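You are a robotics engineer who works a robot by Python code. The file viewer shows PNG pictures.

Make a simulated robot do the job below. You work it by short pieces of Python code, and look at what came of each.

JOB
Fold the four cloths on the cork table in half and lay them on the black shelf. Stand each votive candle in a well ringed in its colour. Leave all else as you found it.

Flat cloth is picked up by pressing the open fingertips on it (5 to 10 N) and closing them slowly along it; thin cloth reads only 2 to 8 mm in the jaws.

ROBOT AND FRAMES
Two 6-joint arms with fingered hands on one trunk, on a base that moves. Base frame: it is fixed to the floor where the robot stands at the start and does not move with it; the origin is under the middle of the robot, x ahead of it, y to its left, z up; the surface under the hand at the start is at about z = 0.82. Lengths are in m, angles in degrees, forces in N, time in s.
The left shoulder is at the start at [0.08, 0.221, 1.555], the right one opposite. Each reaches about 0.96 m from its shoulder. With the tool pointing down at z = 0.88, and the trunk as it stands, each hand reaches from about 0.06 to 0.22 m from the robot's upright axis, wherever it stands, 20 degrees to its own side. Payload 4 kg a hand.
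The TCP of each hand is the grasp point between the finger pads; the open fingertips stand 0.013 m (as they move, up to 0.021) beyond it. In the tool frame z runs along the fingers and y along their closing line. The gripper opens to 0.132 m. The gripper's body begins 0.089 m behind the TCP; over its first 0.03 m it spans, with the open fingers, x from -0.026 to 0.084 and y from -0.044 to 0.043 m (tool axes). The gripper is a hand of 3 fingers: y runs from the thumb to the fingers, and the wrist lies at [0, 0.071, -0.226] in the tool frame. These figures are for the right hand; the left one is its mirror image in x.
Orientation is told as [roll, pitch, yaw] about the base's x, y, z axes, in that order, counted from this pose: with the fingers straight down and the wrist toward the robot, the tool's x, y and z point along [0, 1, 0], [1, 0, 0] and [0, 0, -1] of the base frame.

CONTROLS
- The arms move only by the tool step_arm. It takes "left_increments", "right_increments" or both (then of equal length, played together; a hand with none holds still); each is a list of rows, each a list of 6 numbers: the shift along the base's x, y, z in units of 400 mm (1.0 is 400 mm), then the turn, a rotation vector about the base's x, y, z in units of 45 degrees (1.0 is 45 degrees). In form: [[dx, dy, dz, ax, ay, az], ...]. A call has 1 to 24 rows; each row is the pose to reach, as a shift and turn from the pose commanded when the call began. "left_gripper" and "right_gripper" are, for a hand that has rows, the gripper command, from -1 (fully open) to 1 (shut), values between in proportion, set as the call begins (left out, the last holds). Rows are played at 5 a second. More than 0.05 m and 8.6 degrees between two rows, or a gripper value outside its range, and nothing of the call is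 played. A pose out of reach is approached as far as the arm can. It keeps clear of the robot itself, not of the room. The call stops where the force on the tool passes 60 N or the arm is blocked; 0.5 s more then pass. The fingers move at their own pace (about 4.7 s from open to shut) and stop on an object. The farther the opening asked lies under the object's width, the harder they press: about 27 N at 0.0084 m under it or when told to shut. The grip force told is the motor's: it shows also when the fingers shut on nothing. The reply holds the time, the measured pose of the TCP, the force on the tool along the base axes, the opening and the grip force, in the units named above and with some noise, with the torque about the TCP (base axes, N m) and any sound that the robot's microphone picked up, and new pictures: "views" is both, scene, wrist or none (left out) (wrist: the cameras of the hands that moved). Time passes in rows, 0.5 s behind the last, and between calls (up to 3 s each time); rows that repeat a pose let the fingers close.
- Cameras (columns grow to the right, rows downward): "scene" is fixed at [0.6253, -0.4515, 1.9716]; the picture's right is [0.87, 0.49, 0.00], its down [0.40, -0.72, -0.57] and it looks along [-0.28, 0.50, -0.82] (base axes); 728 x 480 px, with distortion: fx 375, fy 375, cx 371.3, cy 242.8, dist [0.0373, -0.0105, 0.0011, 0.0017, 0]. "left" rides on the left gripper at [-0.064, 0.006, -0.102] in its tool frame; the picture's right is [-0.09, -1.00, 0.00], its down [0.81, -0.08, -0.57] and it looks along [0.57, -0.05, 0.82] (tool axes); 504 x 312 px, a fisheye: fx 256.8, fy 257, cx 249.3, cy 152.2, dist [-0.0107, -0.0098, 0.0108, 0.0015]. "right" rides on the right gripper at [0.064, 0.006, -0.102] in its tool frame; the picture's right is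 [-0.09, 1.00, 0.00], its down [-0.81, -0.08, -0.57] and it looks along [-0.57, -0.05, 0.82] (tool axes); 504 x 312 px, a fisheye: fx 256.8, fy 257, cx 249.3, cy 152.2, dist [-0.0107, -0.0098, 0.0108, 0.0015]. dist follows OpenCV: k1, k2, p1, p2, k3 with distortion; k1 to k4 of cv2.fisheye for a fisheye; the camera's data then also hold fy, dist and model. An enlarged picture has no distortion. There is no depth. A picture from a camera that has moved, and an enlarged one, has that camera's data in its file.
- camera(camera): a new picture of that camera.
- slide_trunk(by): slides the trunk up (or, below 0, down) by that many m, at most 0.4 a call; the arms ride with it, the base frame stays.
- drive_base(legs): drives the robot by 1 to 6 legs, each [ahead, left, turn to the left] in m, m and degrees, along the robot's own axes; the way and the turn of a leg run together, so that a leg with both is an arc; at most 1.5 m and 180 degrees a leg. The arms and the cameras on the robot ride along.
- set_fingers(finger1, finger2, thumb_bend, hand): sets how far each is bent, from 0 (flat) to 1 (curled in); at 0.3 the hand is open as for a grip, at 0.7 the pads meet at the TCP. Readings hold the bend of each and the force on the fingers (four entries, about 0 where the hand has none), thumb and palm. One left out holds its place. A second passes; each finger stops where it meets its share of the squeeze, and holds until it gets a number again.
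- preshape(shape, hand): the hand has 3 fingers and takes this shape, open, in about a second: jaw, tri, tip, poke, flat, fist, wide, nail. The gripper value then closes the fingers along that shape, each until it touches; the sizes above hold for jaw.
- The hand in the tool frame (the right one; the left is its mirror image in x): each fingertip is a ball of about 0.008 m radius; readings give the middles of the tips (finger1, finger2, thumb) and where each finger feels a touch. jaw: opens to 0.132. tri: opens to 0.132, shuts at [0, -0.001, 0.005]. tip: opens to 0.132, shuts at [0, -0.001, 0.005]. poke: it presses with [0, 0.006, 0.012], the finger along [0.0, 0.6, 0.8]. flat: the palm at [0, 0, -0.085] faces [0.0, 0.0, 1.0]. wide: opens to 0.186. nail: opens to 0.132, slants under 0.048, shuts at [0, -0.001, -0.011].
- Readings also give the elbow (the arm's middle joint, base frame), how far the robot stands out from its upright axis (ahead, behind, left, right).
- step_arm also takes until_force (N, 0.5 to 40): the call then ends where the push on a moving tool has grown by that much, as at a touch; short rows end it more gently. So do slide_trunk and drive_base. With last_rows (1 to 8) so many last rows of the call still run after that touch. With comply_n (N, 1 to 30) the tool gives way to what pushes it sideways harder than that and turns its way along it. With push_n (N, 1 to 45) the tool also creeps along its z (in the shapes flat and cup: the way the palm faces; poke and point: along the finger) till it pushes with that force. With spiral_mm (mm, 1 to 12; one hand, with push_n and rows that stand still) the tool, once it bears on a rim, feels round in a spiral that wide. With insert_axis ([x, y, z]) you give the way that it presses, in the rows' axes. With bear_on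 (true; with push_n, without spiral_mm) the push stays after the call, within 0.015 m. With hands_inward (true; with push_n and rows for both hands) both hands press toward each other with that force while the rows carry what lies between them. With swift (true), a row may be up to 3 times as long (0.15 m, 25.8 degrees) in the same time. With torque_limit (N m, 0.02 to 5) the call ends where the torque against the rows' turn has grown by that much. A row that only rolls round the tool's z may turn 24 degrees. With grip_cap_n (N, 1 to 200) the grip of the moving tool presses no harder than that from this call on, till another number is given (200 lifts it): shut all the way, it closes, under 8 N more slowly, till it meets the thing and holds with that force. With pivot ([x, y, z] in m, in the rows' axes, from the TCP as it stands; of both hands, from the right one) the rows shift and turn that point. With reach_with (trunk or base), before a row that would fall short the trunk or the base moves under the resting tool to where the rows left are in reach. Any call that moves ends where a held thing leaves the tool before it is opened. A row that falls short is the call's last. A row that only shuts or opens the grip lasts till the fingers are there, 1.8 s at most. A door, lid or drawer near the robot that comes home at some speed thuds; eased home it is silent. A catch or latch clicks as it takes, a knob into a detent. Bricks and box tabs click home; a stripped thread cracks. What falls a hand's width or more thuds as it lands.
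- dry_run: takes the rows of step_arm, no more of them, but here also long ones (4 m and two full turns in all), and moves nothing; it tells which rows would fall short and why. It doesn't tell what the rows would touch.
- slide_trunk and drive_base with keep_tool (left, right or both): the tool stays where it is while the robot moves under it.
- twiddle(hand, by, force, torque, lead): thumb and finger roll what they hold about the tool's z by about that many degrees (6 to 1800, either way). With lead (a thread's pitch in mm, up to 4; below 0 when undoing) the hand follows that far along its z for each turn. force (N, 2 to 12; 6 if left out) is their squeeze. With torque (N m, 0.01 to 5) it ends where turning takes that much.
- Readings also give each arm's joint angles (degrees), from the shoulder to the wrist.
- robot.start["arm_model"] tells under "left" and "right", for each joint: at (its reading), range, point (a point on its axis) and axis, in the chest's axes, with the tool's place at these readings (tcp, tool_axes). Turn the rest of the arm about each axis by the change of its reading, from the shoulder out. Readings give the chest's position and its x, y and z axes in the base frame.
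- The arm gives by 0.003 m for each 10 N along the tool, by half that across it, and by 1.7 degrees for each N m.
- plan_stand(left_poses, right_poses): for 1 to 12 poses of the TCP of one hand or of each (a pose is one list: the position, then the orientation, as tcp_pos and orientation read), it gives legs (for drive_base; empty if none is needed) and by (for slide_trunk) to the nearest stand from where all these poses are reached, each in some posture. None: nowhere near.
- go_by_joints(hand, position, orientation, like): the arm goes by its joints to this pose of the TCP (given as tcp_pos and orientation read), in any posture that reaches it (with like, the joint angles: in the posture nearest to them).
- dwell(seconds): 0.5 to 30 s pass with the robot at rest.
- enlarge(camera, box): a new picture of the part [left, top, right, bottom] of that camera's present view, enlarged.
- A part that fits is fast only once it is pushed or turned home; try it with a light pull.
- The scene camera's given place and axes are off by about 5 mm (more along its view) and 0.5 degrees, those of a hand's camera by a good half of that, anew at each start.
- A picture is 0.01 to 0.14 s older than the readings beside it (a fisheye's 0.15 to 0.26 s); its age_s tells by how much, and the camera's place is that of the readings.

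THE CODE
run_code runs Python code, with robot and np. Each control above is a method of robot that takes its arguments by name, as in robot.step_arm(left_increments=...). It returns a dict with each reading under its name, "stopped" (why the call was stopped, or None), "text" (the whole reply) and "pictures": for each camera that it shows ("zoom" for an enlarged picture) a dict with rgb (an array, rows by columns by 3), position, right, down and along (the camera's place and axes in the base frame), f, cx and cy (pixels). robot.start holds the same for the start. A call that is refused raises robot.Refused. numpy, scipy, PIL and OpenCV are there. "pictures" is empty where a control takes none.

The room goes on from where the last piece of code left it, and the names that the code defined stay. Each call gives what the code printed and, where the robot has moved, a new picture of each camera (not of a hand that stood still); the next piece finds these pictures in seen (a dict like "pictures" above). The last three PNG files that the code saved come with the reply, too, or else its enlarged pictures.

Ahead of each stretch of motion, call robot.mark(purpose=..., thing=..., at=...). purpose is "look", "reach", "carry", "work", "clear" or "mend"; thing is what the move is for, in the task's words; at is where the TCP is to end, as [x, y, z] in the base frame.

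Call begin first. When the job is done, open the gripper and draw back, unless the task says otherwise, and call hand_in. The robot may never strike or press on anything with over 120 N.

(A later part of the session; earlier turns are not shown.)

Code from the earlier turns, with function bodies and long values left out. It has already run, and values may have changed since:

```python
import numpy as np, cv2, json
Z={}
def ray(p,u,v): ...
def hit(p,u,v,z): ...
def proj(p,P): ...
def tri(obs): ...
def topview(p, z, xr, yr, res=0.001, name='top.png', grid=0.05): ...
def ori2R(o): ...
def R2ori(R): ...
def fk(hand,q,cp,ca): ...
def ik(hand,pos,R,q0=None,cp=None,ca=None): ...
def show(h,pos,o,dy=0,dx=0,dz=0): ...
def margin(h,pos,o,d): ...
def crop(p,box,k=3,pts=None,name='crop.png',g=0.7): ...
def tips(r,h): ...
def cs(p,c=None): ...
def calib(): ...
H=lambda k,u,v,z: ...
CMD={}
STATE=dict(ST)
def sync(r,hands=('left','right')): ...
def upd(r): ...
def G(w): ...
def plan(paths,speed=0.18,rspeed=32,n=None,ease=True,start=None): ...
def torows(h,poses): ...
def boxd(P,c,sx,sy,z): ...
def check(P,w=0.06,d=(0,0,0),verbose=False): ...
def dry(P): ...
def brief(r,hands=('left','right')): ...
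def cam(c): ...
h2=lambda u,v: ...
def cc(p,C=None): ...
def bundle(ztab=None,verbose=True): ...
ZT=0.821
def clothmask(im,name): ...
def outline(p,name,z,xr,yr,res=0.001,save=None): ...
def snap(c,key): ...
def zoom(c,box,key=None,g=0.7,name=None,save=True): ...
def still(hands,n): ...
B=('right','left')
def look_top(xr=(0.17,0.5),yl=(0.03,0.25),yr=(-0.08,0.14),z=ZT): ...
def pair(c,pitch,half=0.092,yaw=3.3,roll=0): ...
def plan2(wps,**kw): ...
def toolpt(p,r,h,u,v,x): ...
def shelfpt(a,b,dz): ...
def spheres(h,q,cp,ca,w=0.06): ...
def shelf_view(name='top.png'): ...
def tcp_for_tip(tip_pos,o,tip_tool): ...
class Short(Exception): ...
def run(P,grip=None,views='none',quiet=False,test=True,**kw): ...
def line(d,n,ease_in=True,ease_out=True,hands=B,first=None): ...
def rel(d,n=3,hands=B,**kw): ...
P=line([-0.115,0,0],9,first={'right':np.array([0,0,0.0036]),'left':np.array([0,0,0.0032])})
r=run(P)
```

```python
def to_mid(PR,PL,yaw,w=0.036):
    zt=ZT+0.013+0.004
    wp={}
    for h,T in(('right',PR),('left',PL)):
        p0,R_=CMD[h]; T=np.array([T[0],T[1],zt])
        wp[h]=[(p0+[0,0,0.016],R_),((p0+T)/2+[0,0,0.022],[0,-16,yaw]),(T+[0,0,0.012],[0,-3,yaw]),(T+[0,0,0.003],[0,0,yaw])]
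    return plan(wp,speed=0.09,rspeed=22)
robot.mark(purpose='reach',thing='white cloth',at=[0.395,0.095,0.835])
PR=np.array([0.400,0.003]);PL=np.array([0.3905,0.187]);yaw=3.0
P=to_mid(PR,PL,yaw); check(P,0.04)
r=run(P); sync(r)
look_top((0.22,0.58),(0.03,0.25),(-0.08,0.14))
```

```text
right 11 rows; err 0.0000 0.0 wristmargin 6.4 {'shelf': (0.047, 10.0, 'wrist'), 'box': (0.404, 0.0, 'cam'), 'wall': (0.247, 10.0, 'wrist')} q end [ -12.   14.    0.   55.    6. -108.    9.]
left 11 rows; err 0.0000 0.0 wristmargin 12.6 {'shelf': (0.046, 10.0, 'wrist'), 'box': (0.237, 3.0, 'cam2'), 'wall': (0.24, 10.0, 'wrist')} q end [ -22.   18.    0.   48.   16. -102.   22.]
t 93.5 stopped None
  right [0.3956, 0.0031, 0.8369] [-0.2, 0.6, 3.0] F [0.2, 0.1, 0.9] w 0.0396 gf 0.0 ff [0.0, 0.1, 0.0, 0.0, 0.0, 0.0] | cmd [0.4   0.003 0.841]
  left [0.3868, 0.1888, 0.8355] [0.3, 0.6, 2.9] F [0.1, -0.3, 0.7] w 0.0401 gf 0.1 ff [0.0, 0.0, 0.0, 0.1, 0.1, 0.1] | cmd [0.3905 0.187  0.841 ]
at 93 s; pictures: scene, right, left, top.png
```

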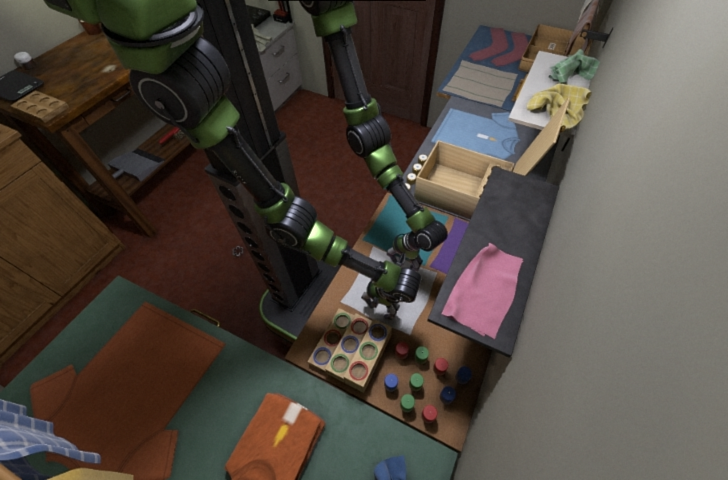

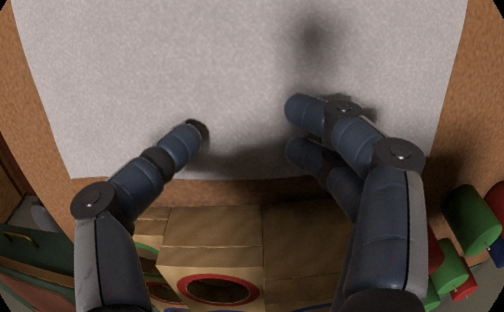

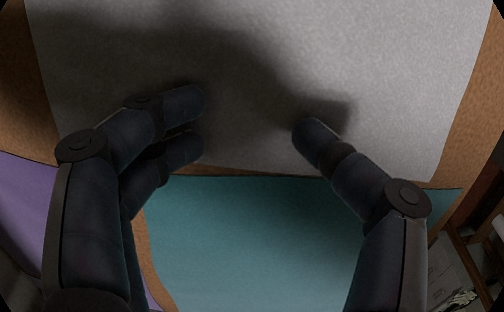

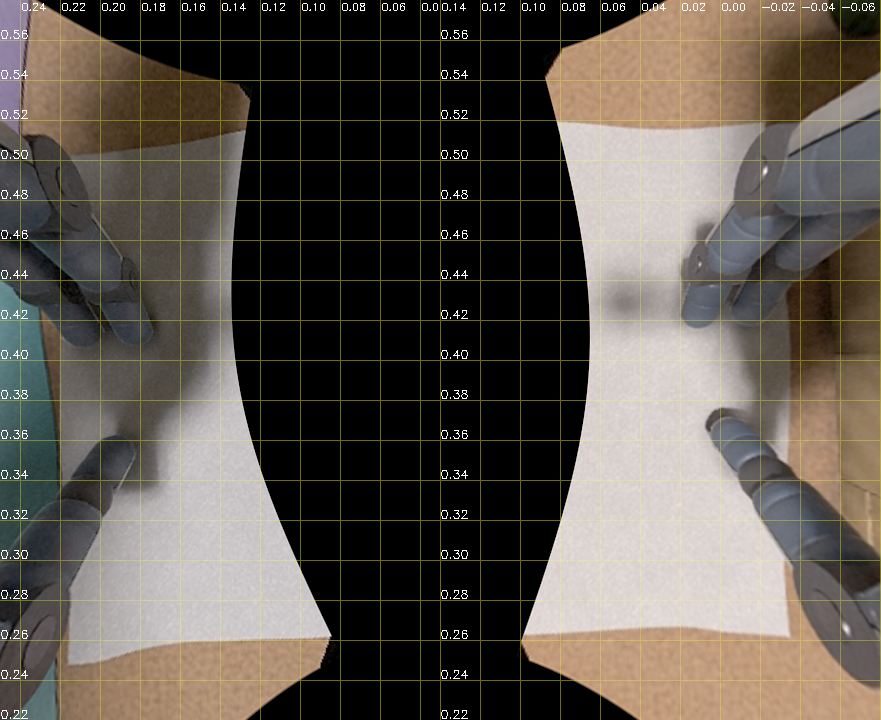

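```python
o=[0,0,3.0]
P=plan({'right':[([0.394,0.003,0.8385],o),([0.3925,0.003,0.8362],o)],'left':[([0.384,0.1875,0.838],o),([0.3815,0.187,0.8358],o)]},n=3,ease=False)
r=run(P)
r=run(still(B,5),push_n=8)
robot.mark(purpose='work',thing='white cloth',at=[0.387,0.095,0.834])
r=run(still(B,2),grip=1,push_n=8); print(r['left_fingertips'],r['right_fingertips'])
sync(r)
look_top((0.22,0.58),(0.03,0.25),(-0.08,0.14))
zoom('left',[130,0,380,230],'z2',g=0.6);zoom('right',[130,0,380,230],'z1',g=1);
```

```text
t 94.5 stopped None
  right [0.3935, 0.0028, 0.8356] [0.1, 0.1, 3.0] F [1.1, 0.4, 2.2] w 0.0398 gf 0.1 ff [0.1, 0.0, 0.1, 0.1, 0.1, 0.0] | cmd [0.3925 0.003  0.8362]
  left [0.3816, 0.1866, 0.8356] [-0.1, -0.1, 2.9] F [-0.3, -0.1, 0.2] w 0.0401 gf 0.1 ff [0.0, 0.1, 0.1, 0.0, 0.0, 0.0] | cmd [0.3815 0.187  0.8358]
t 96.2 stopped None
  right [0.3936, 0.0029, 0.8354] [-0.1, -0.1, 3.0] F [1.2, -1.8, 8.5] w 0.0401 gf 0.1 ff [0.0, 0.0, 0.0, 0.0, 0.0, 0.1] | cmd [0.3925 0.003  0.8362]
  left [0.3812, 0.1866, 0.835] [0.0, 0.0, 2.8] F [-1.7, 1.1, 10.0] w 0.0394 gf 0.1 ff [0.0, 0.0, 0.0, 0.0, 0.2, 0.0] | cmd [0.3815 0.187  0.8358]
t 99.0 stopped stopped in row 1 (left hand): the held thing left the tool; the commanded pose is now the measured one
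  right [0.3923, 0.0029, 0.8336] [0.1, 0.2, 3.0] F [0.7, 0.4, 0.9] w 0.0048 gf 26.6 ff [0.0, 0.0, 0.0, 0.1, 0.1, 0.0] | cmd [0.3923 0.0029 0.8336]
  left [0.3817, 0.1873, 0.834] [-0.1, -0.1, 2.9] F [0.0, 0.0, 4.2] w 0.0041 gf 0.0 ff [0.0, 0.1, 0.0, 0.1, 0.0, 0.0] | cmd [0.3817 0.1873 0.834 ]
[[-0.0118, -0.0017, 0.0046], [0.0119, 0.0074, 0.0038], [-0.0003, -0.0139, 0.0029]] [[0.0122, -0.0045, 0.0029], [-0.012, 0.0065, -0.0002], [0.0001, -0.0023, -0.0023]]
at 99 s; pictures: scene, right, left, top.png, z2.png, z1.png
```

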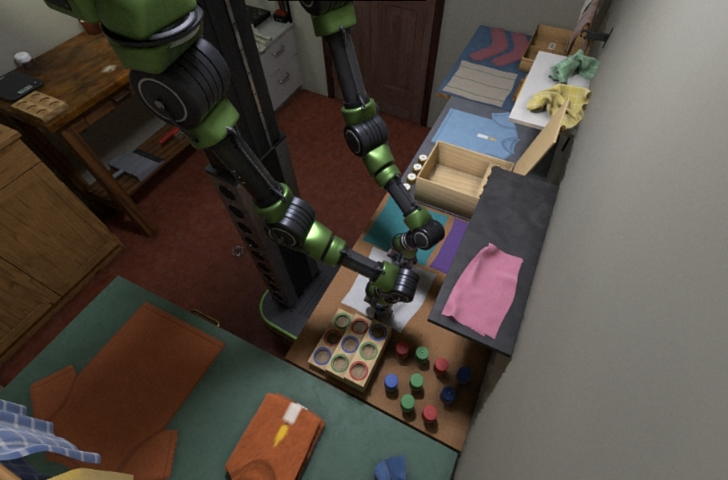

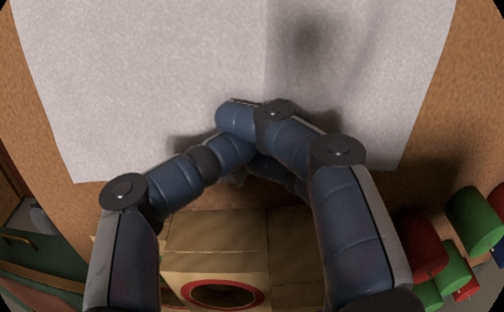

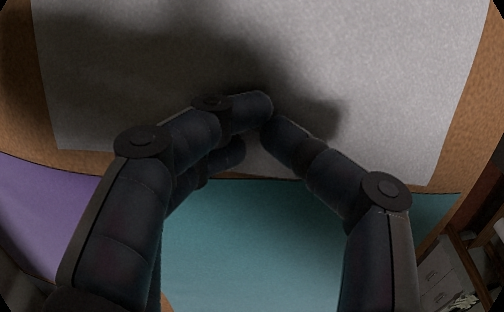

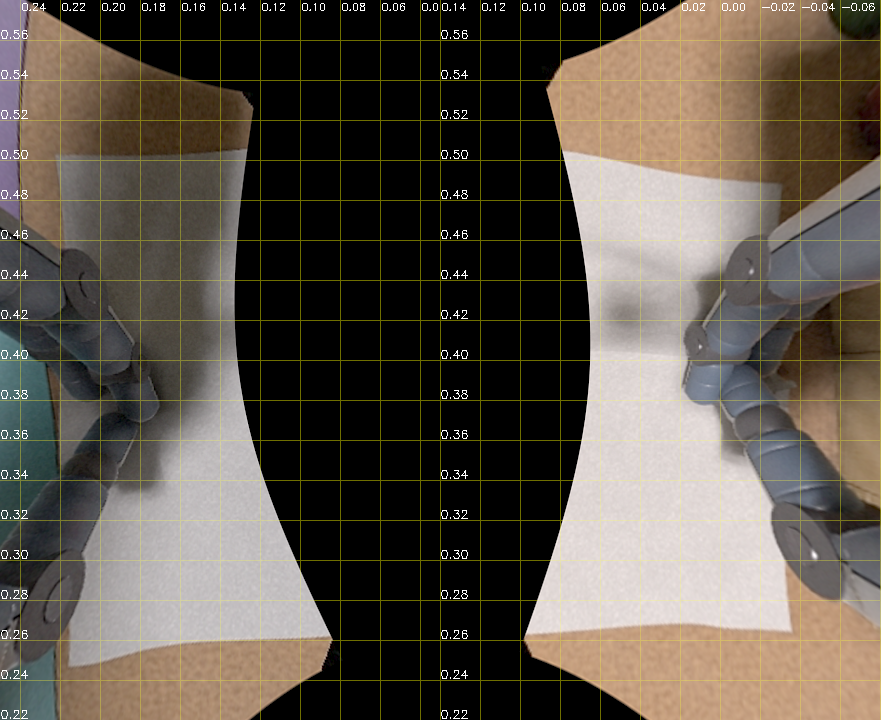

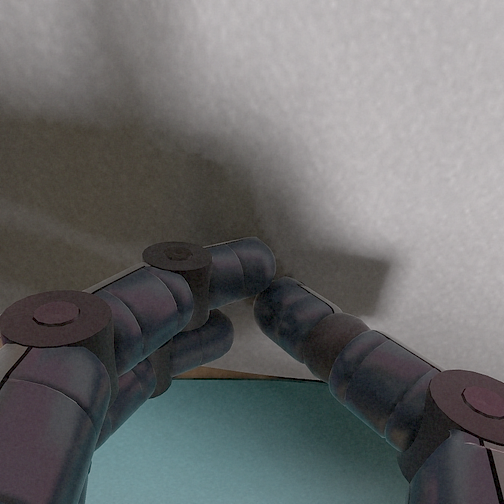

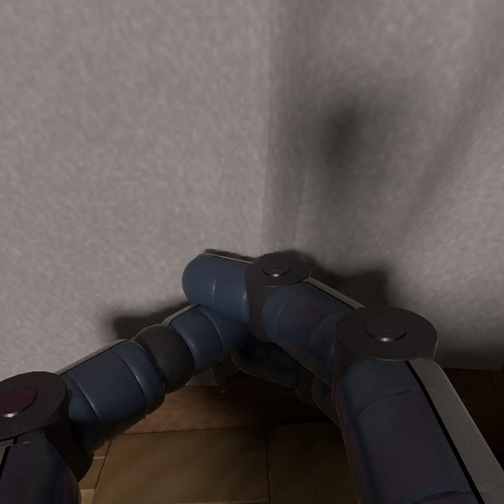

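```python
def repinch(h,xy,yaw,w=0.031,f=8):
    p0=CMD[h][0].copy(); o=[0,0,yaw]
    run({h:[(p0+[0,0,0.006],ori2R(o))]},quiet=True)
    run(plan({h:[([xy[0],xy[1],0.841],o),([xy[0],xy[1],0.8362],o)]},n=6,ease=False),grip=G(w))
    run(still([h],5),push_n=f)
    r=run(still([h],2),grip=1,push_n=f); print(r[h+'_fingertips']); sync(r,[h]); return r
robot.mark(purpose='mend',thing='white cloth',at=[0.391,0.191,0.834])
r=repinch('left',(0.391,0.191),3.0)
look_top((0.22,0.58),(0.03,0.25),(-0.08,0.14))
zoom('left',[130,0,380,230],'z2',g=0.7);zoom('scene',[330,225,460,345],'z3',g=1)
```

```text
t 101.8 stopped None
  left [0.3907, 0.1911, 0.8354] [-0.1, -0.1, 2.9] F [-0.2, 0.0, 0.1] w 0.0315 gf 0.1 ff [0.0, 0.0, 0.0, 0.0, 0.0, 0.0] | cmd [0.391  0.191  0.8362]
t 103.2 stopped None
  left [0.3903, 0.1911, 0.8352] [0.0, 0.1, 2.8] F [-1.8, 1.4, 7.4] w 0.0301 gf 0.1 ff [0.0, 0.0, 0.0, 0.1, 0.0, 0.0] | cmd [0.391  0.191  0.8362]
t 105.5 stopped None
  left [0.3909, 0.1907, 0.8321] [0.0, -0.2, 2.8] F [0.9, 0.1, 4.0] w 0.0075 gf 26.8 ff [0.1, 0.1, 0.0, 0.0, 0.0, 0.0] | cmd [0.391  0.191  0.8362]
[[-0.012, 0.0005, 0.0008], [0.0123, 0.005, 0.0008], [-0.0002, -0.0011, -0.0031]]
at 106 s; pictures: scene, right, left, top.png, z2.png, z3.png
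```

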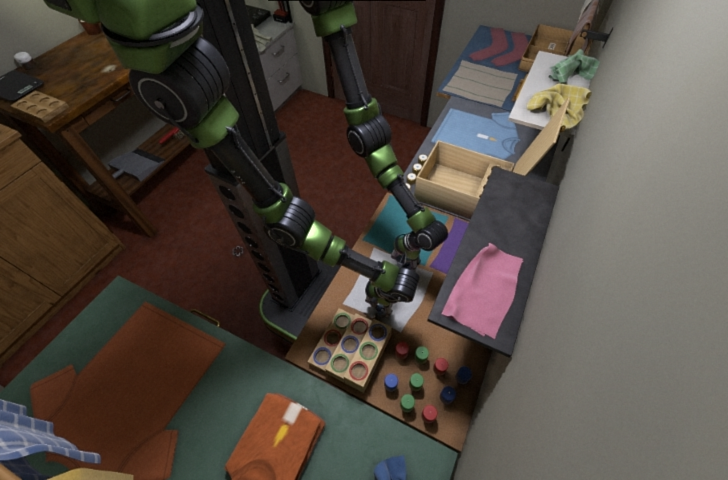

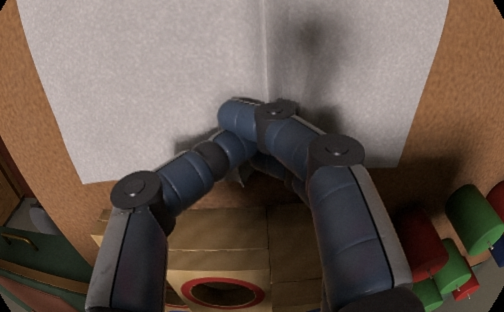

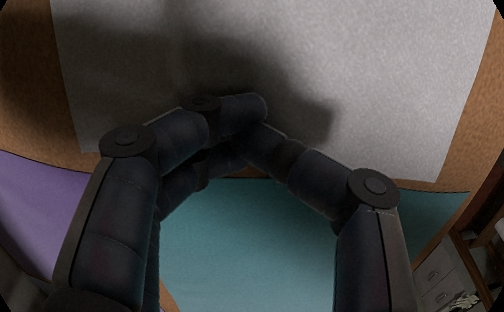

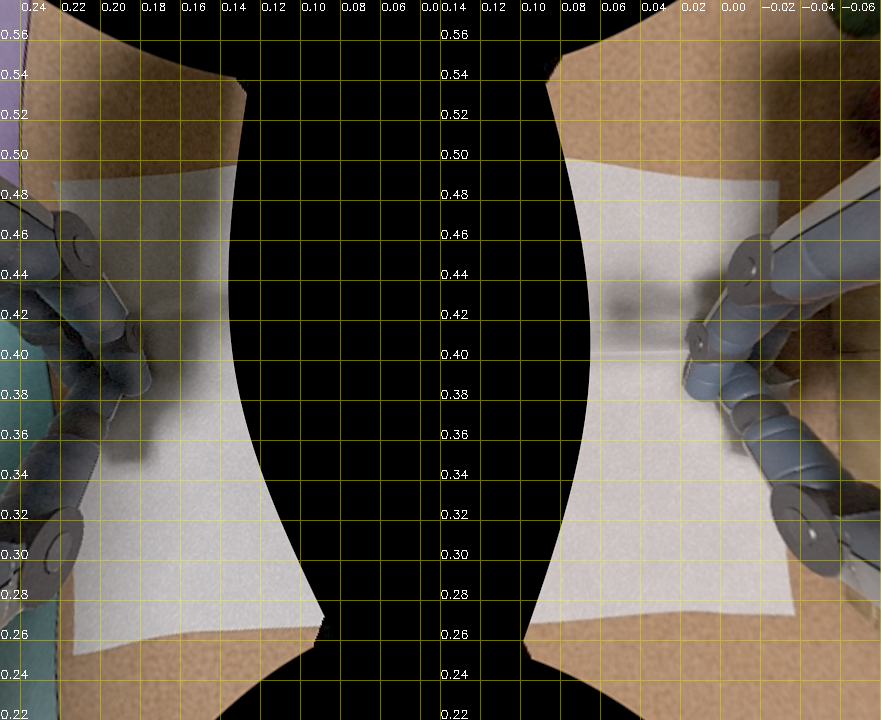

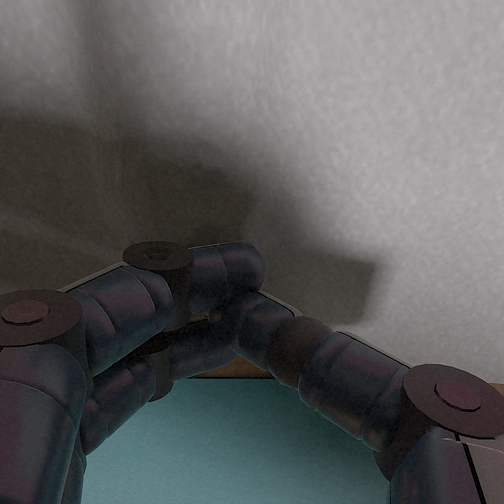

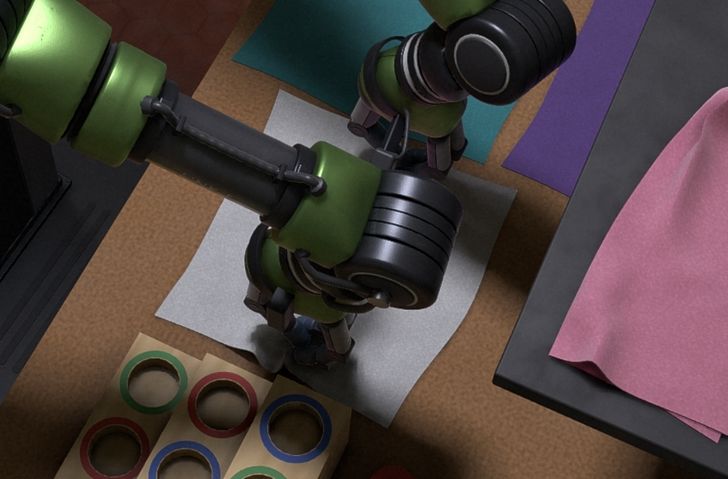

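```python
sync(STATE)
robot.mark(purpose='carry',thing='white cloth',at=[0.47,0.08,1.28])
hf=0.0935
P=plan2([pair([0.391,0.097,0.885],-7,hf,1.5),pair([0.395,0.095,0.98],-25,hf),pair([0.42,0.088,1.12],-48,hf),pair([0.47,0.08,1.28],-66,hf)],speed=0.13,rspeed=24)
check(P,0.0)
r=run(P,views='both')
zoom('scene',[370,165,480,300],'z3',g=1);snap('left','L5');snap('right','R5');
```

```text
right 20 rows; err 0.0000 0.0 wristmargin 1.4 {'shelf': (0.057, 0.0, 'wrist'), 'box': (0.407, 0.0, 'cam'), 'wall': (0.258, 0.0, 'wrist')} q end [ -14.   -7.    0.  142.   -6. -110.    8.]
left 20 rows; err 0.0000 0.0 wristmargin 2.9 {'shelf': (0.049, 0.0, 'wrist'), 'box': (0.234, 0.0, 'cam2'), 'wall': (0.244, 0.0, 'wrist')} q end [ -37.    1.    0.  134.  -18. -112.   30.]
t 111.0 stopped None
  right [0.4747, -0.0134, 1.2782] [-0.1, -65.7, 3.4] F [-3.4, -0.9, -0.4] w 0.0 gf 27.2 ff [0.0, 0.0, 0.0, 0.0, 0.0, 0.1] | cmd [ 0.4754 -0.0133  1.28  ]
  left [0.4639, 0.1733, 1.2782] [0.0, -66.0, 3.2] F [-1.6, 1.0, -1.7] w 0.0037 gf 27.1 ff [0.0, 0.1, 0.0, 0.1, 0.0, 0.0] | cmd [0.4646 0.1733 1.28  ]
at 111 s; pictures: scene, right, left, z3.png
```

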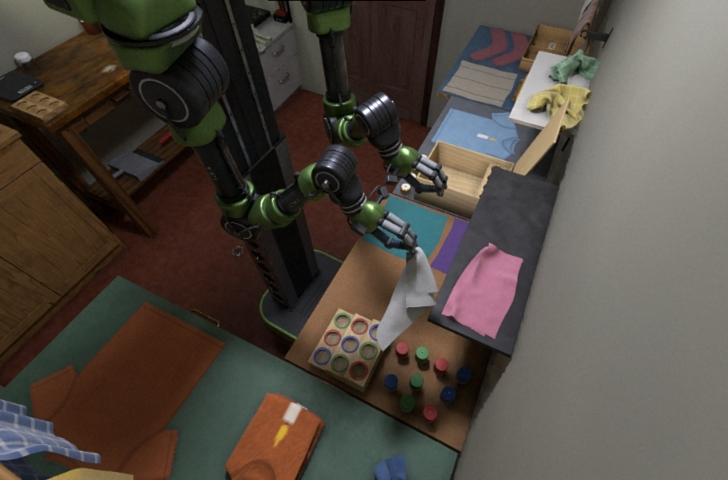

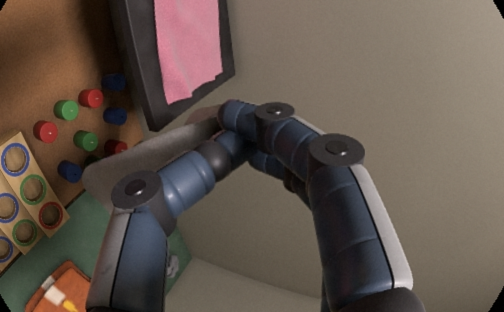

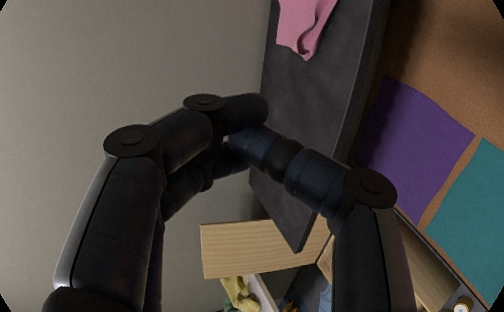

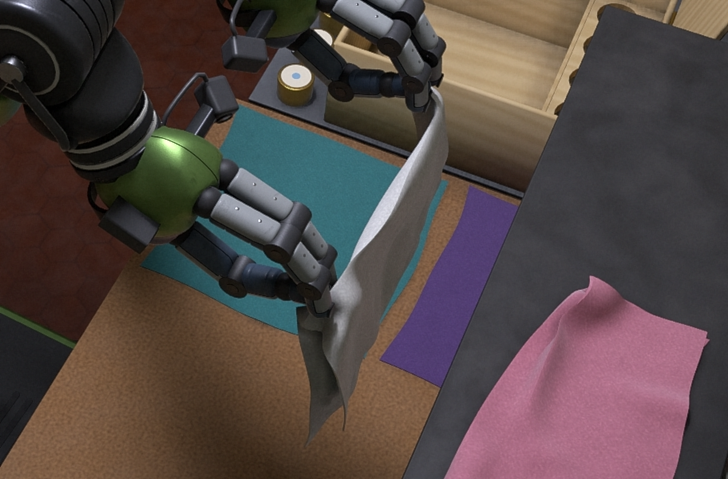

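```python
r=robot.camera(camera='scene'); print(r['text'])
zoom('scene',[330,200,500,380],'z3',g=1);zoom('right',[40,40,330,280],'z1',g=0.8);p=snap('left','L5');crop(p,(0,0,504,312),2,None,'l.png');
```

```text
taken
at 115 s; pictures: z3.png, z1.png, l.png
```

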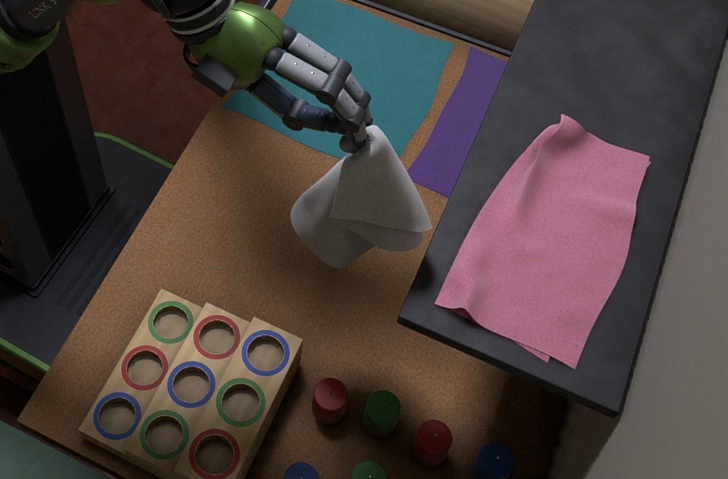

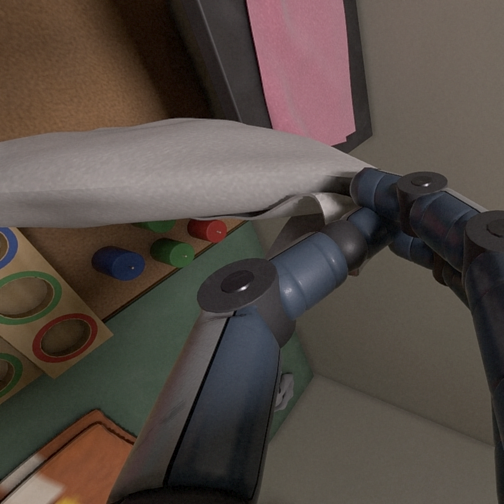

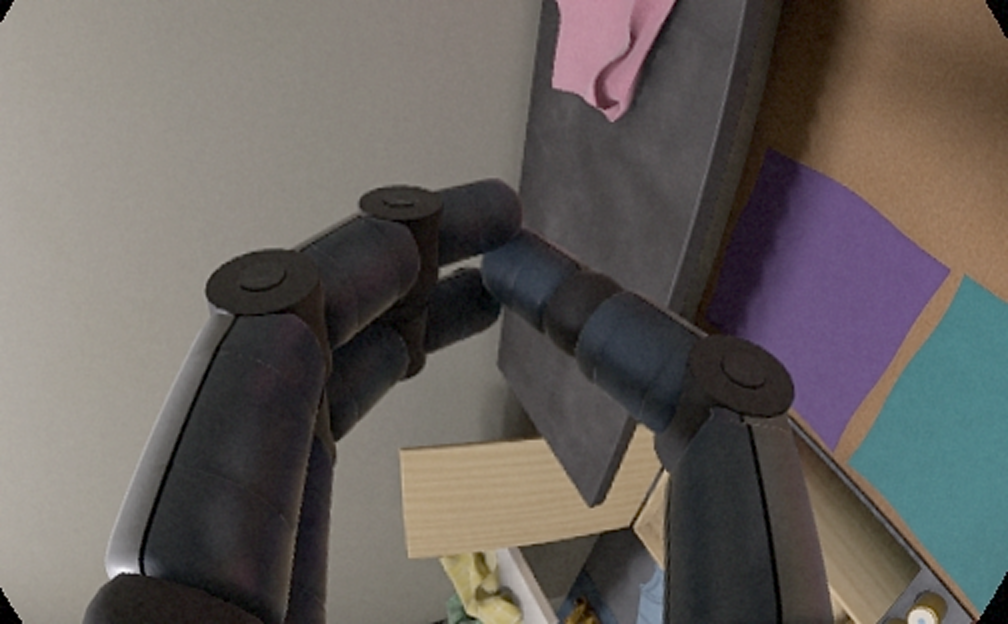

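```python
zoom('scene',[385,235,470,310],'w1',g=0.8);zoom('right',[0,60,260,260],'w2',g=0.8);p=snap('right','R5');crop(p,(0,0,504,312),2,None,'r.png');
print(STATE['right_fingertips'],STATE['left_fingertips'])
```

```text
[[0.0124, -0.003, 0.0041], [-0.0122, 0.0081, 0.0033], [-0.0006, 0.0001, 0.0021]] [[-0.0122, -0.0008, 0.002], [0.0123, 0.0041, 0.0004], [-0.0006, 0.0002, -0.002]]
at 118 s; pictures: w1.png, w2.png, r.png
```

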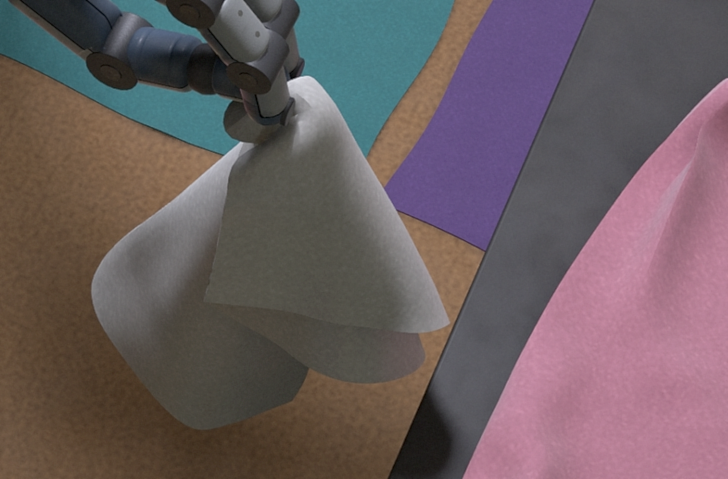

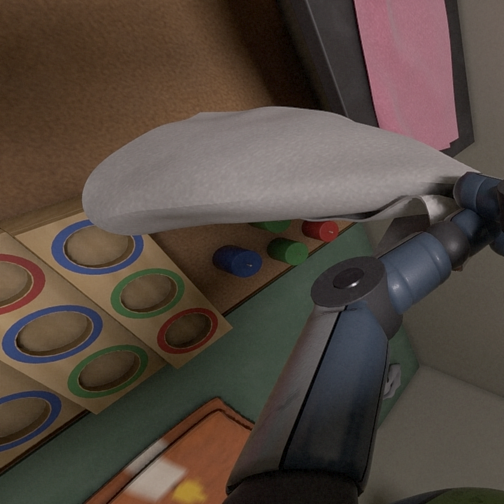

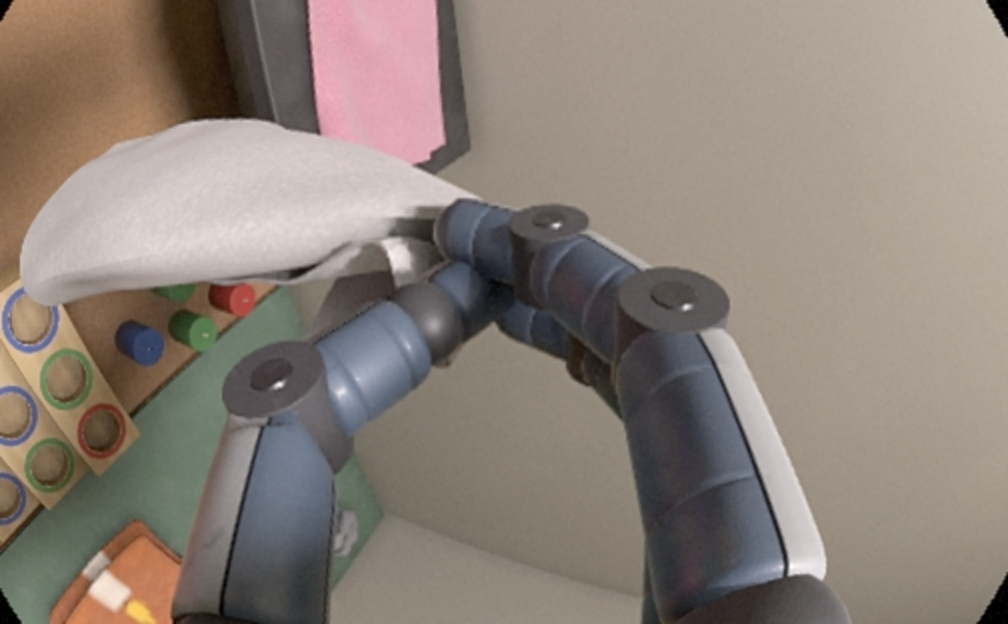

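```python
robot.mark(purpose='mend',thing='white cloth',at=[0.39,0.165,1.11])
P=plan({'right':[([0.44,0.06,1.24],[0,-63,3]),([0.39,0.165,1.11],[0,-46,3])],
        'left':[([0.44,0.27,1.24],[0,-63,3]),([0.39,0.385,1.09],[0,-44,3])]},speed=0.11,rspeed=20)
check(P,0.03)
r=run(P,grip={'left':G(0.05)})
zoom('scene',[340,190,470,320],'w1',g=0.9);
```

```text
right 16 rows; err 0.0000 0.0 wristmargin 5.4 {'shelf': (0.131, 12.0, 'fing'), 'box': (0.336, 15.0, 'cam'), 'wall': (0.269, 0.0, 'fing')} q end [ -47.   -5.    0.  118.   -5. -110.   43.]
left 16 rows; err 0.0000 0.0 wristmargin 3.3 {'shelf': (0.113, 12.0, 'fing'), 'box': (0.157, 15.0, 'thumb'), 'wall': (0.268, 0.0, 'fing')} q end [   6.  -20.    0.  128.    1. -103.   -3.]
t 122.8 stopped None
  right [0.3895, 0.1655, 1.1084] [0.3, -45.8, 2.8] F [-1.8, -1.6, 0.3] w 0.0 gf 27.0 ff [0.0, 0.0, 0.0, 0.1, 0.0, 0.0] | cmd [0.39  0.165 1.11 ]
  left [0.3892, 0.3853, 1.0891] [0.2, -43.9, 3.0] F [-0.6, -0.1, 0.0] w 0.0485 gf 0.1 ff [0.0, 0.0, 0.1, 0.0, 0.1, 0.1] | cmd [0.39  0.385 1.09 ]
at 123 s; pictures: scene, right, left, w1.png
```

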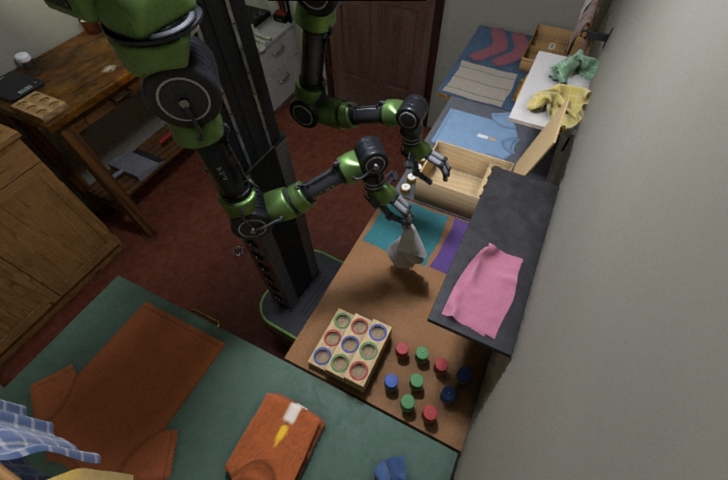

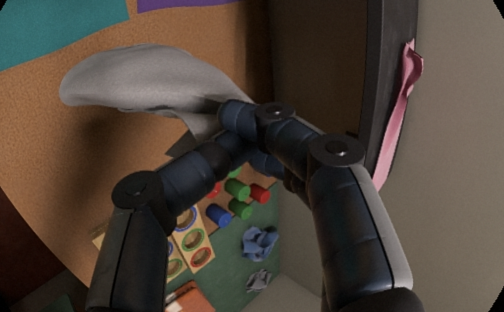

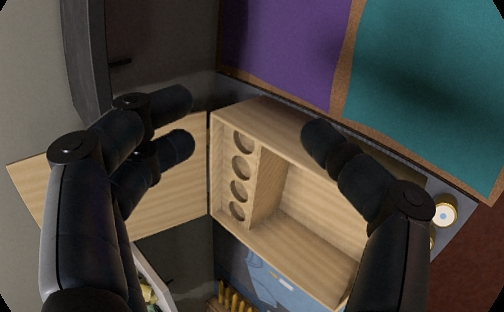

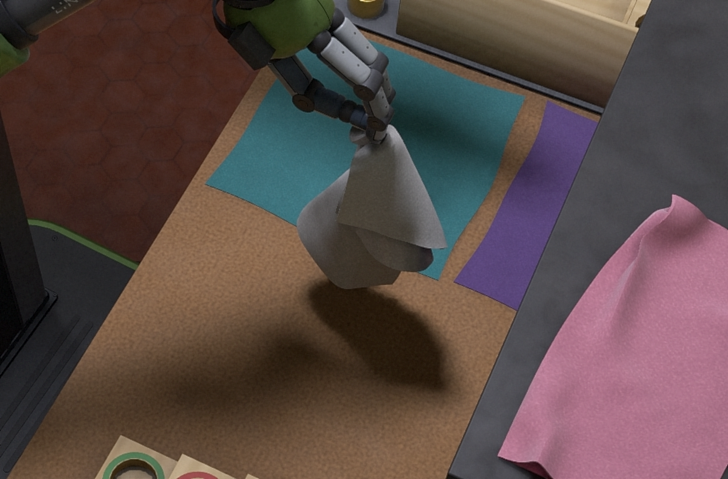

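```python
robot.mark(purpose='mend',thing='white cloth',at=[0.39,0.0,0.94])
P=plan({'right':[([0.39,0.145,1.07],[0,-40,3]),([0.39,0.07,1.0],[0,-30,3]),([0.39,0.0,0.945],[0,-22,3])]},speed=0.08,rspeed=20)
check(P,0.0)
r=run(P)
zoom('scene',[330,215,460,345],'w1',g=0.9);
```

```text
right 17 rows; err 0.0000 0.0 wristmargin 5.6 {'shelf': (0.129, 5.0, 'fing'), 'box': (0.332, 2.0, 'cam'), 'wall': (0.327, 14.0, 'fing')} q end [ -15.   -7.    0.   99.    3. -109.   13.]
t 127.1 stopped None
  right [0.3892, 0.0001, 0.9433] [0.0, -21.9, 3.0] F [-0.6, -0.6, 0.6] w 0.0 gf 27.2 ff [0.0, 0.0, 0.0, 0.1, 0.0, 0.1] | cmd [0.39  0.    0.945]
at 127 s; pictures: scene, right, w1.png
```

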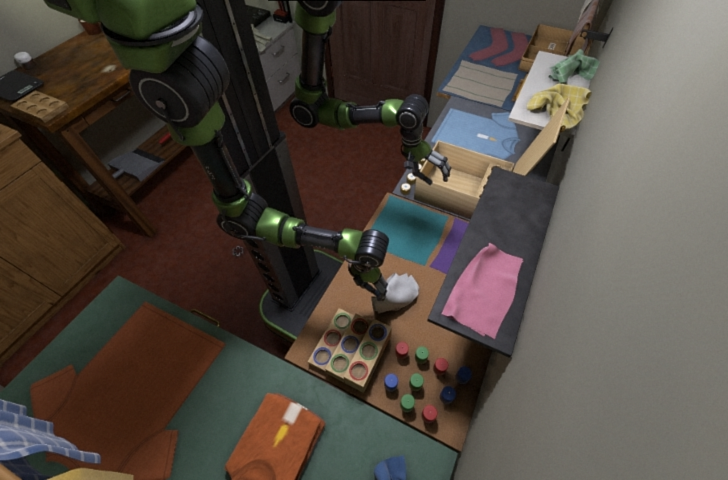

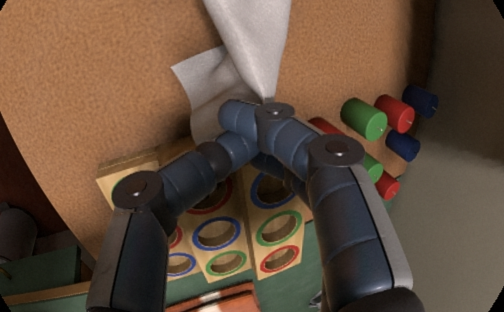

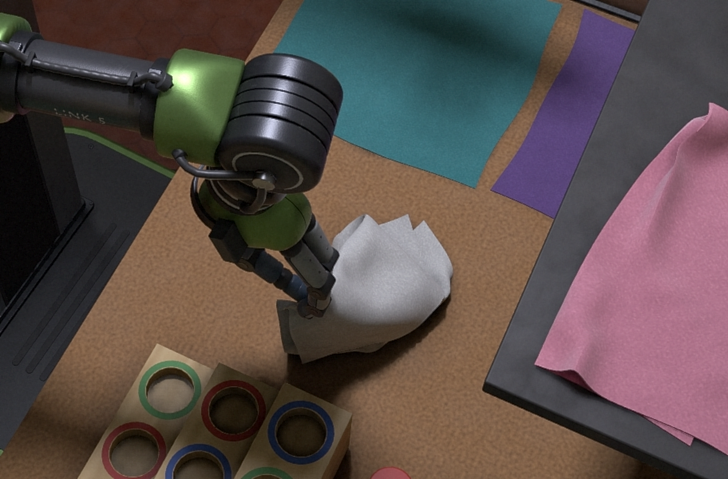

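```python
zoom('scene',[365,262,430,322],'w1',g=1);zoom('right',[120,0,380,110],'w2',g=1);
topview(cc(Z['w1']),ZT+0.003,(0.30,0.52),(-0.02,0.22),0.0004,'top.png',0.02);
```

```text
at 127 s; pictures: w1.png, w2.png, top.png
```

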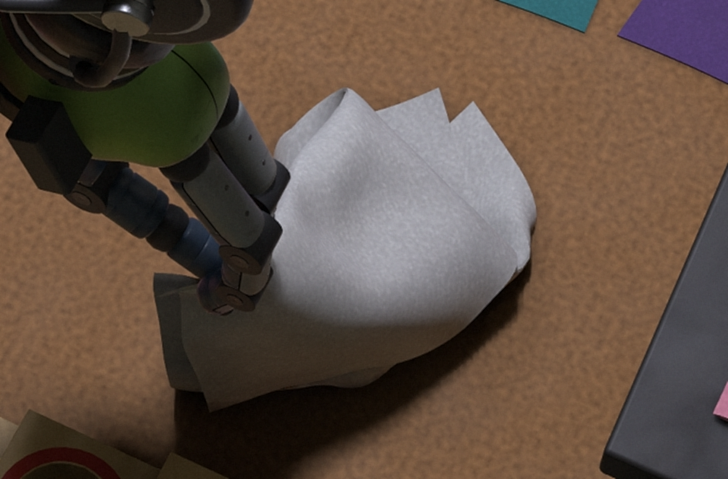

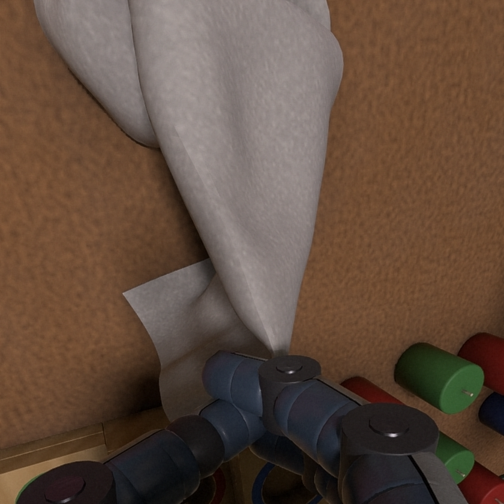

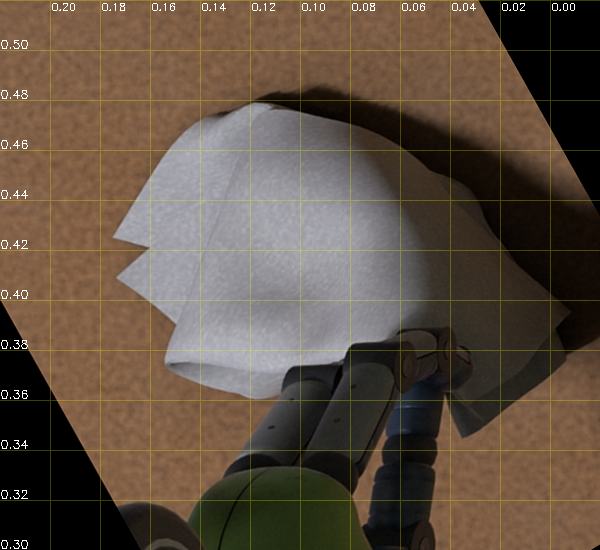

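```python
zoom('right',[130,20,330,180],'w3',g=0.9);zoom('scene',[362,282,412,322],'w4',g=0.6);zoom('right',[0,0,504,140],'w5',g=1);
```

```text
at 127 s; pictures: w3.png, w4.png, w5.png
```

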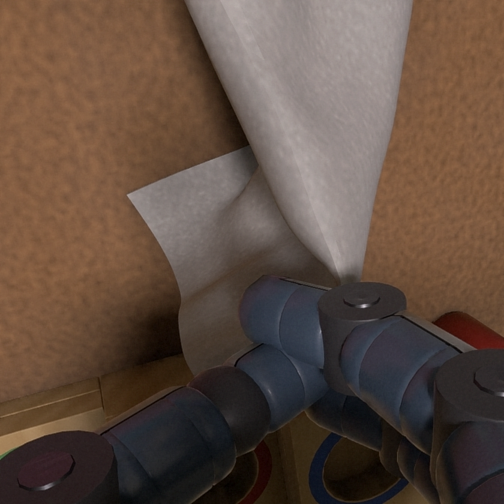

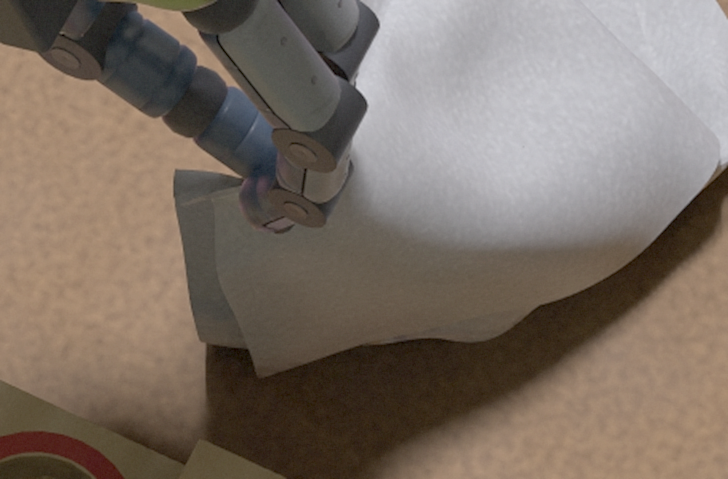

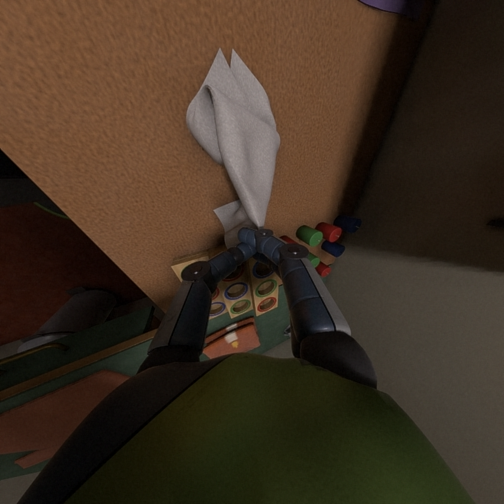

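```python
zoom('right',[40,0,460,6],'w6',g=1,save=False); print(Z['w6']['f'],Z['w6']['cx'],Z['w6']['cy'])
crop(Z['w6'],(110,0,370,300),3,None,'w6.png',g=0.8)
T=lambda *o: tri([(cc(Z[k]),u,v) for k,u,v in o])
print('N',T(('w1',440,88),('w5',220,49)));print('F',T(('w1',473,101),('w5',233,49)));print('lobe',T(('w1',345,88),('w5',208,85)))
print('NR',T(('w3',128,194),('w4',175,170)),T(('w3',128,194),('w4',200,340)),T(('w3',128,194),('w4',258,378)))
```

```text
192.2 250.3 405.0
N (array([0.4112, 0.1693, 0.8301]), [0.0010144138053982375, 0.0010144138053982193])
F (array([0.426 , 0.1725, 0.8271]), [0.0007415668830072933, 0.0007415668830073909])
lobe (array([0.3853, 0.1261, 0.8757]), [1.4574135705856146e-05, 1.4574135705908194e-05])
NR (array([0.3617, 0.0197, 0.8665]), [0.006686336566436759, 0.006686336566436726]) (array([0.3712, 0.0056, 0.795 ]), [0.0011994883317844563, 0.0011994883317843548]) (array([0.38  , 0.0058, 0.7808]), [0.007445105861176348, 0.007445105861176486])
at 127 s; pictures: w6.png
```

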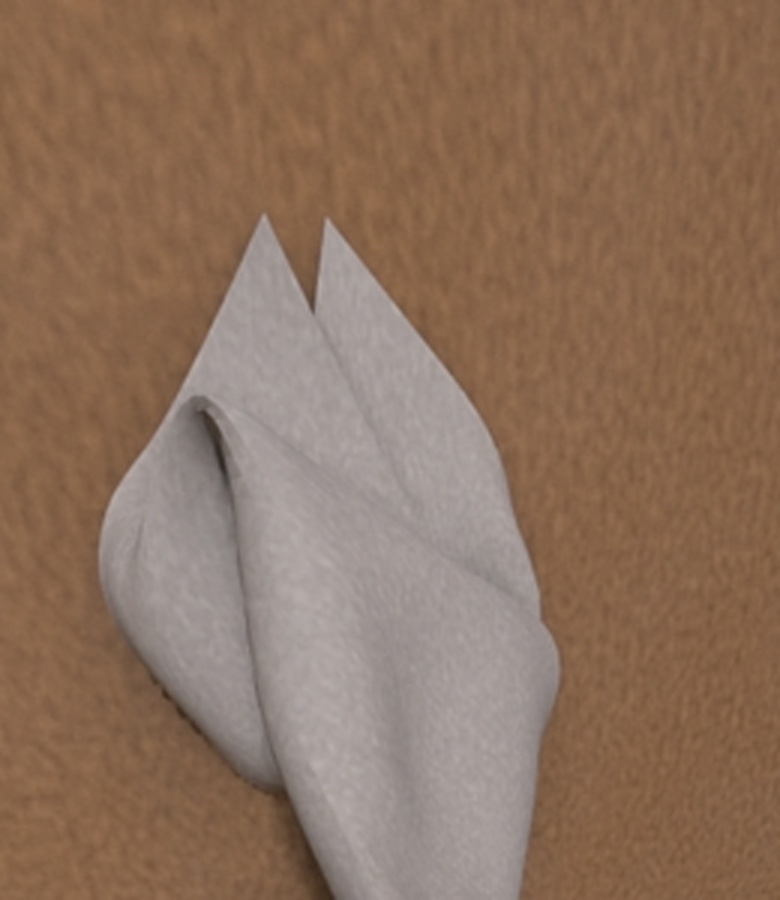

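```python
o=[-30,-30,3]; th=np.array([0,-0.029,0.004])
t0=np.array([0.401,0.147,0.8305])
robot.mark(purpose='mend',thing='white cloth',at=tcp_for_tip([0.29,0.158,0.83],o,th).round(3).tolist())
P=plan({'left':[(tcp_for_tip([0.39,0.26,0.94],[-15,-36,3],th),[-15,-36,3]),(tcp_for_tip(t0+[0,0.025,0.035],o,th),o),(tcp_for_tip(t0+[0,0,0.005],o,th),o)]},speed=0.13)
check(P,0.04);dry(P)
q,_,_=ik('left',*P['left'][-1],STATE['left_joint angles'],STATE['chest position'],STATE['chest axes'])
def mutual(ql,qr,wl=0.04,wr=0.0):
    a=spheres('left',ql,STATE['chest position'],STATE['chest axes'],wl);b=spheres('right',qr,STATE['chest position'],STATE['chest axes'],wr)
    return min((round(float(np.linalg.norm(c-d)-r1-r2),3),n1,n2) for c,r1,n1 in a for d,r2,n2 in b)
print(mutual(q,STATE['right_joint angles']))
```

```text
left 15 rows; err 0.0000 0.0 wristmargin 12.2 {'shelf': (0.11, 4.0, 'fing'), 'box': (0.154, 0.0, 'thumb'), 'wall': (0.283, 11.0, 'fing')} q end [-16.   2.   0.  65.  28. -74.  -8.]
every row is in reach
left fingertips at the last pose, as now bent (base frame): [[0.452, 0.139, 0.869], [0.457, 0.16, 0.859], [0.396, 0.147, 0.831]]
(0.07, 'cam', 'cam')
at 127 s; pictures: scene
```

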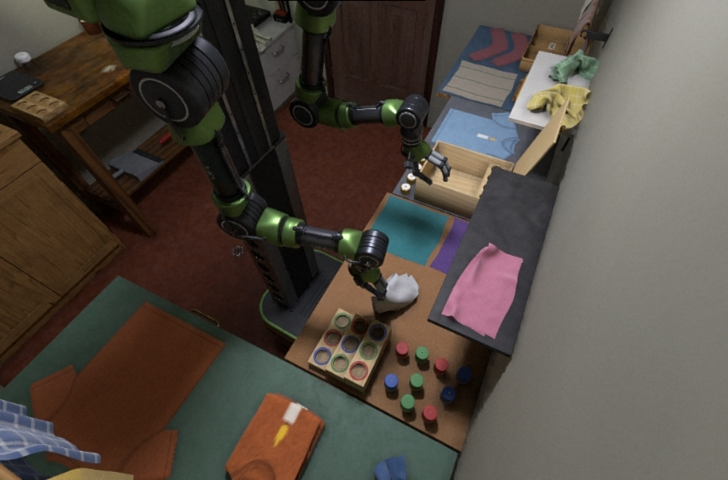

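```python
r=run(P,grip=G(0.04))
def touch(h,f=3.5,n=7):
    p0,R_=CMD[h]
    r=run({h:[(p0-[0,0,0.002*(i+1)],R_) for i in range(n)]},until_force=f); print(' thumb',tips(r,h)[2]); return r
r=touch('left')
zoom('left',[120,20,420,250],'w2',g=0.8)
```

```text
t 130.7 stopped None
  left [0.4228, 0.151, 0.8512] [-29.8, -29.6, 3.1] F [-1.0, -0.3, -2.0] w 0.0393 gf 0.1 ff [0.0, 0.0, 0.0, 0.0, 0.0, 0.0] | cmd [0.4242 0.1502 0.853 ]
t 132.0 stopped stopped in row 4 (left hand): the force on the tool changed by as much as was asked; the commanded pose now lies on the row's line, as far along as the tool got
  left [0.4233, 0.1506, 0.8482] [-29.8, -29.6, 3.1] F [-1.2, -0.3, -1.8] w 0.0405 gf 0.0 ff [0.1, 0.0, 0.1, 0.1, 0.1, 0.0] | cmd [0.4233 0.1506 0.8482]
 thumb [0.3999 0.1472 0.8313]
at 132 s; pictures: scene, left, w2.png
```

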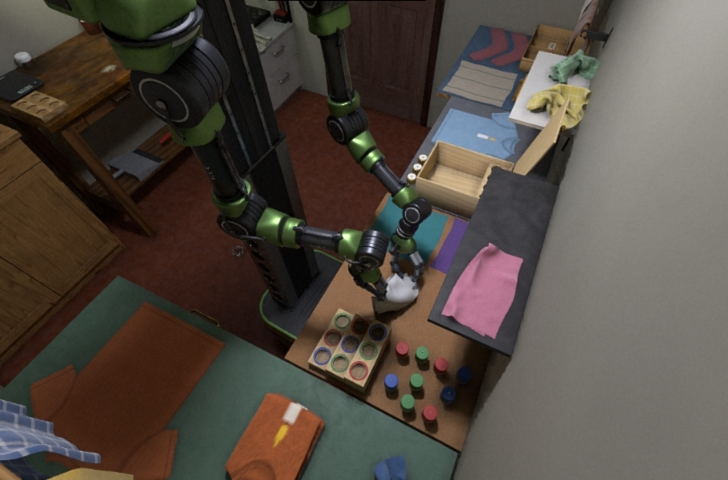

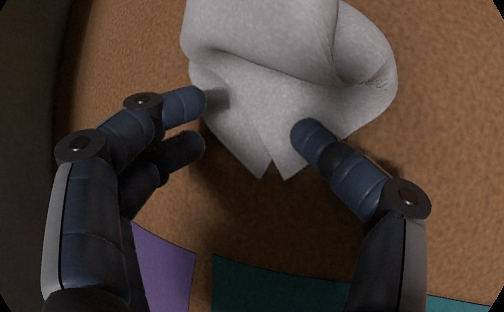

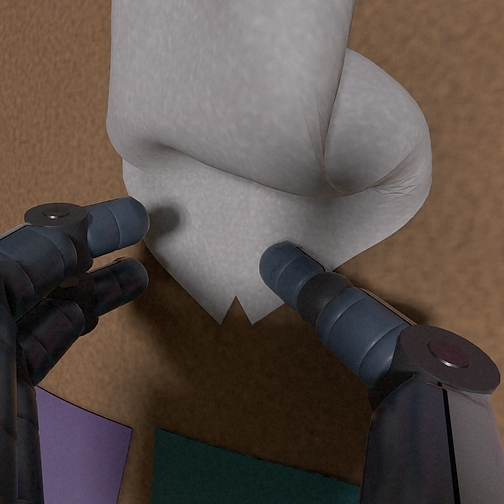

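```python
print('ridge end',T(('w1',345,88),('w2',328,187)),T(('w5',208,85),('w2',328,187)))
print('N',T(('w1',440,88),('w2',252,325)),'F',T(('w1',473,101),('w2',222,325)))
zoom('left',[150,0,420,130],'w3',g=0.9);zoom('left',[280,10,420,150],'w4',g=0.9);zoom('scene',[365,262,430,322],'w7',g=0.8);
```

```text
ridge end (array([0.3836, 0.1282, 0.8712]), [0.0007560434557870129, 0.0007560434557870808]) (array([0.3845, 0.1278, 0.8714]), [0.001540877999017707, 0.0015408779990178378])
N (array([0.41  , 0.1728, 0.825 ]), [0.0004988237066961921, 0.0004988237066959771]) F (array([0.4247, 0.1768, 0.8201]), [0.00036759612510706824, 0.00036759612510709003])
at 132 s; pictures: w3.png, w4.png, w7.png
```

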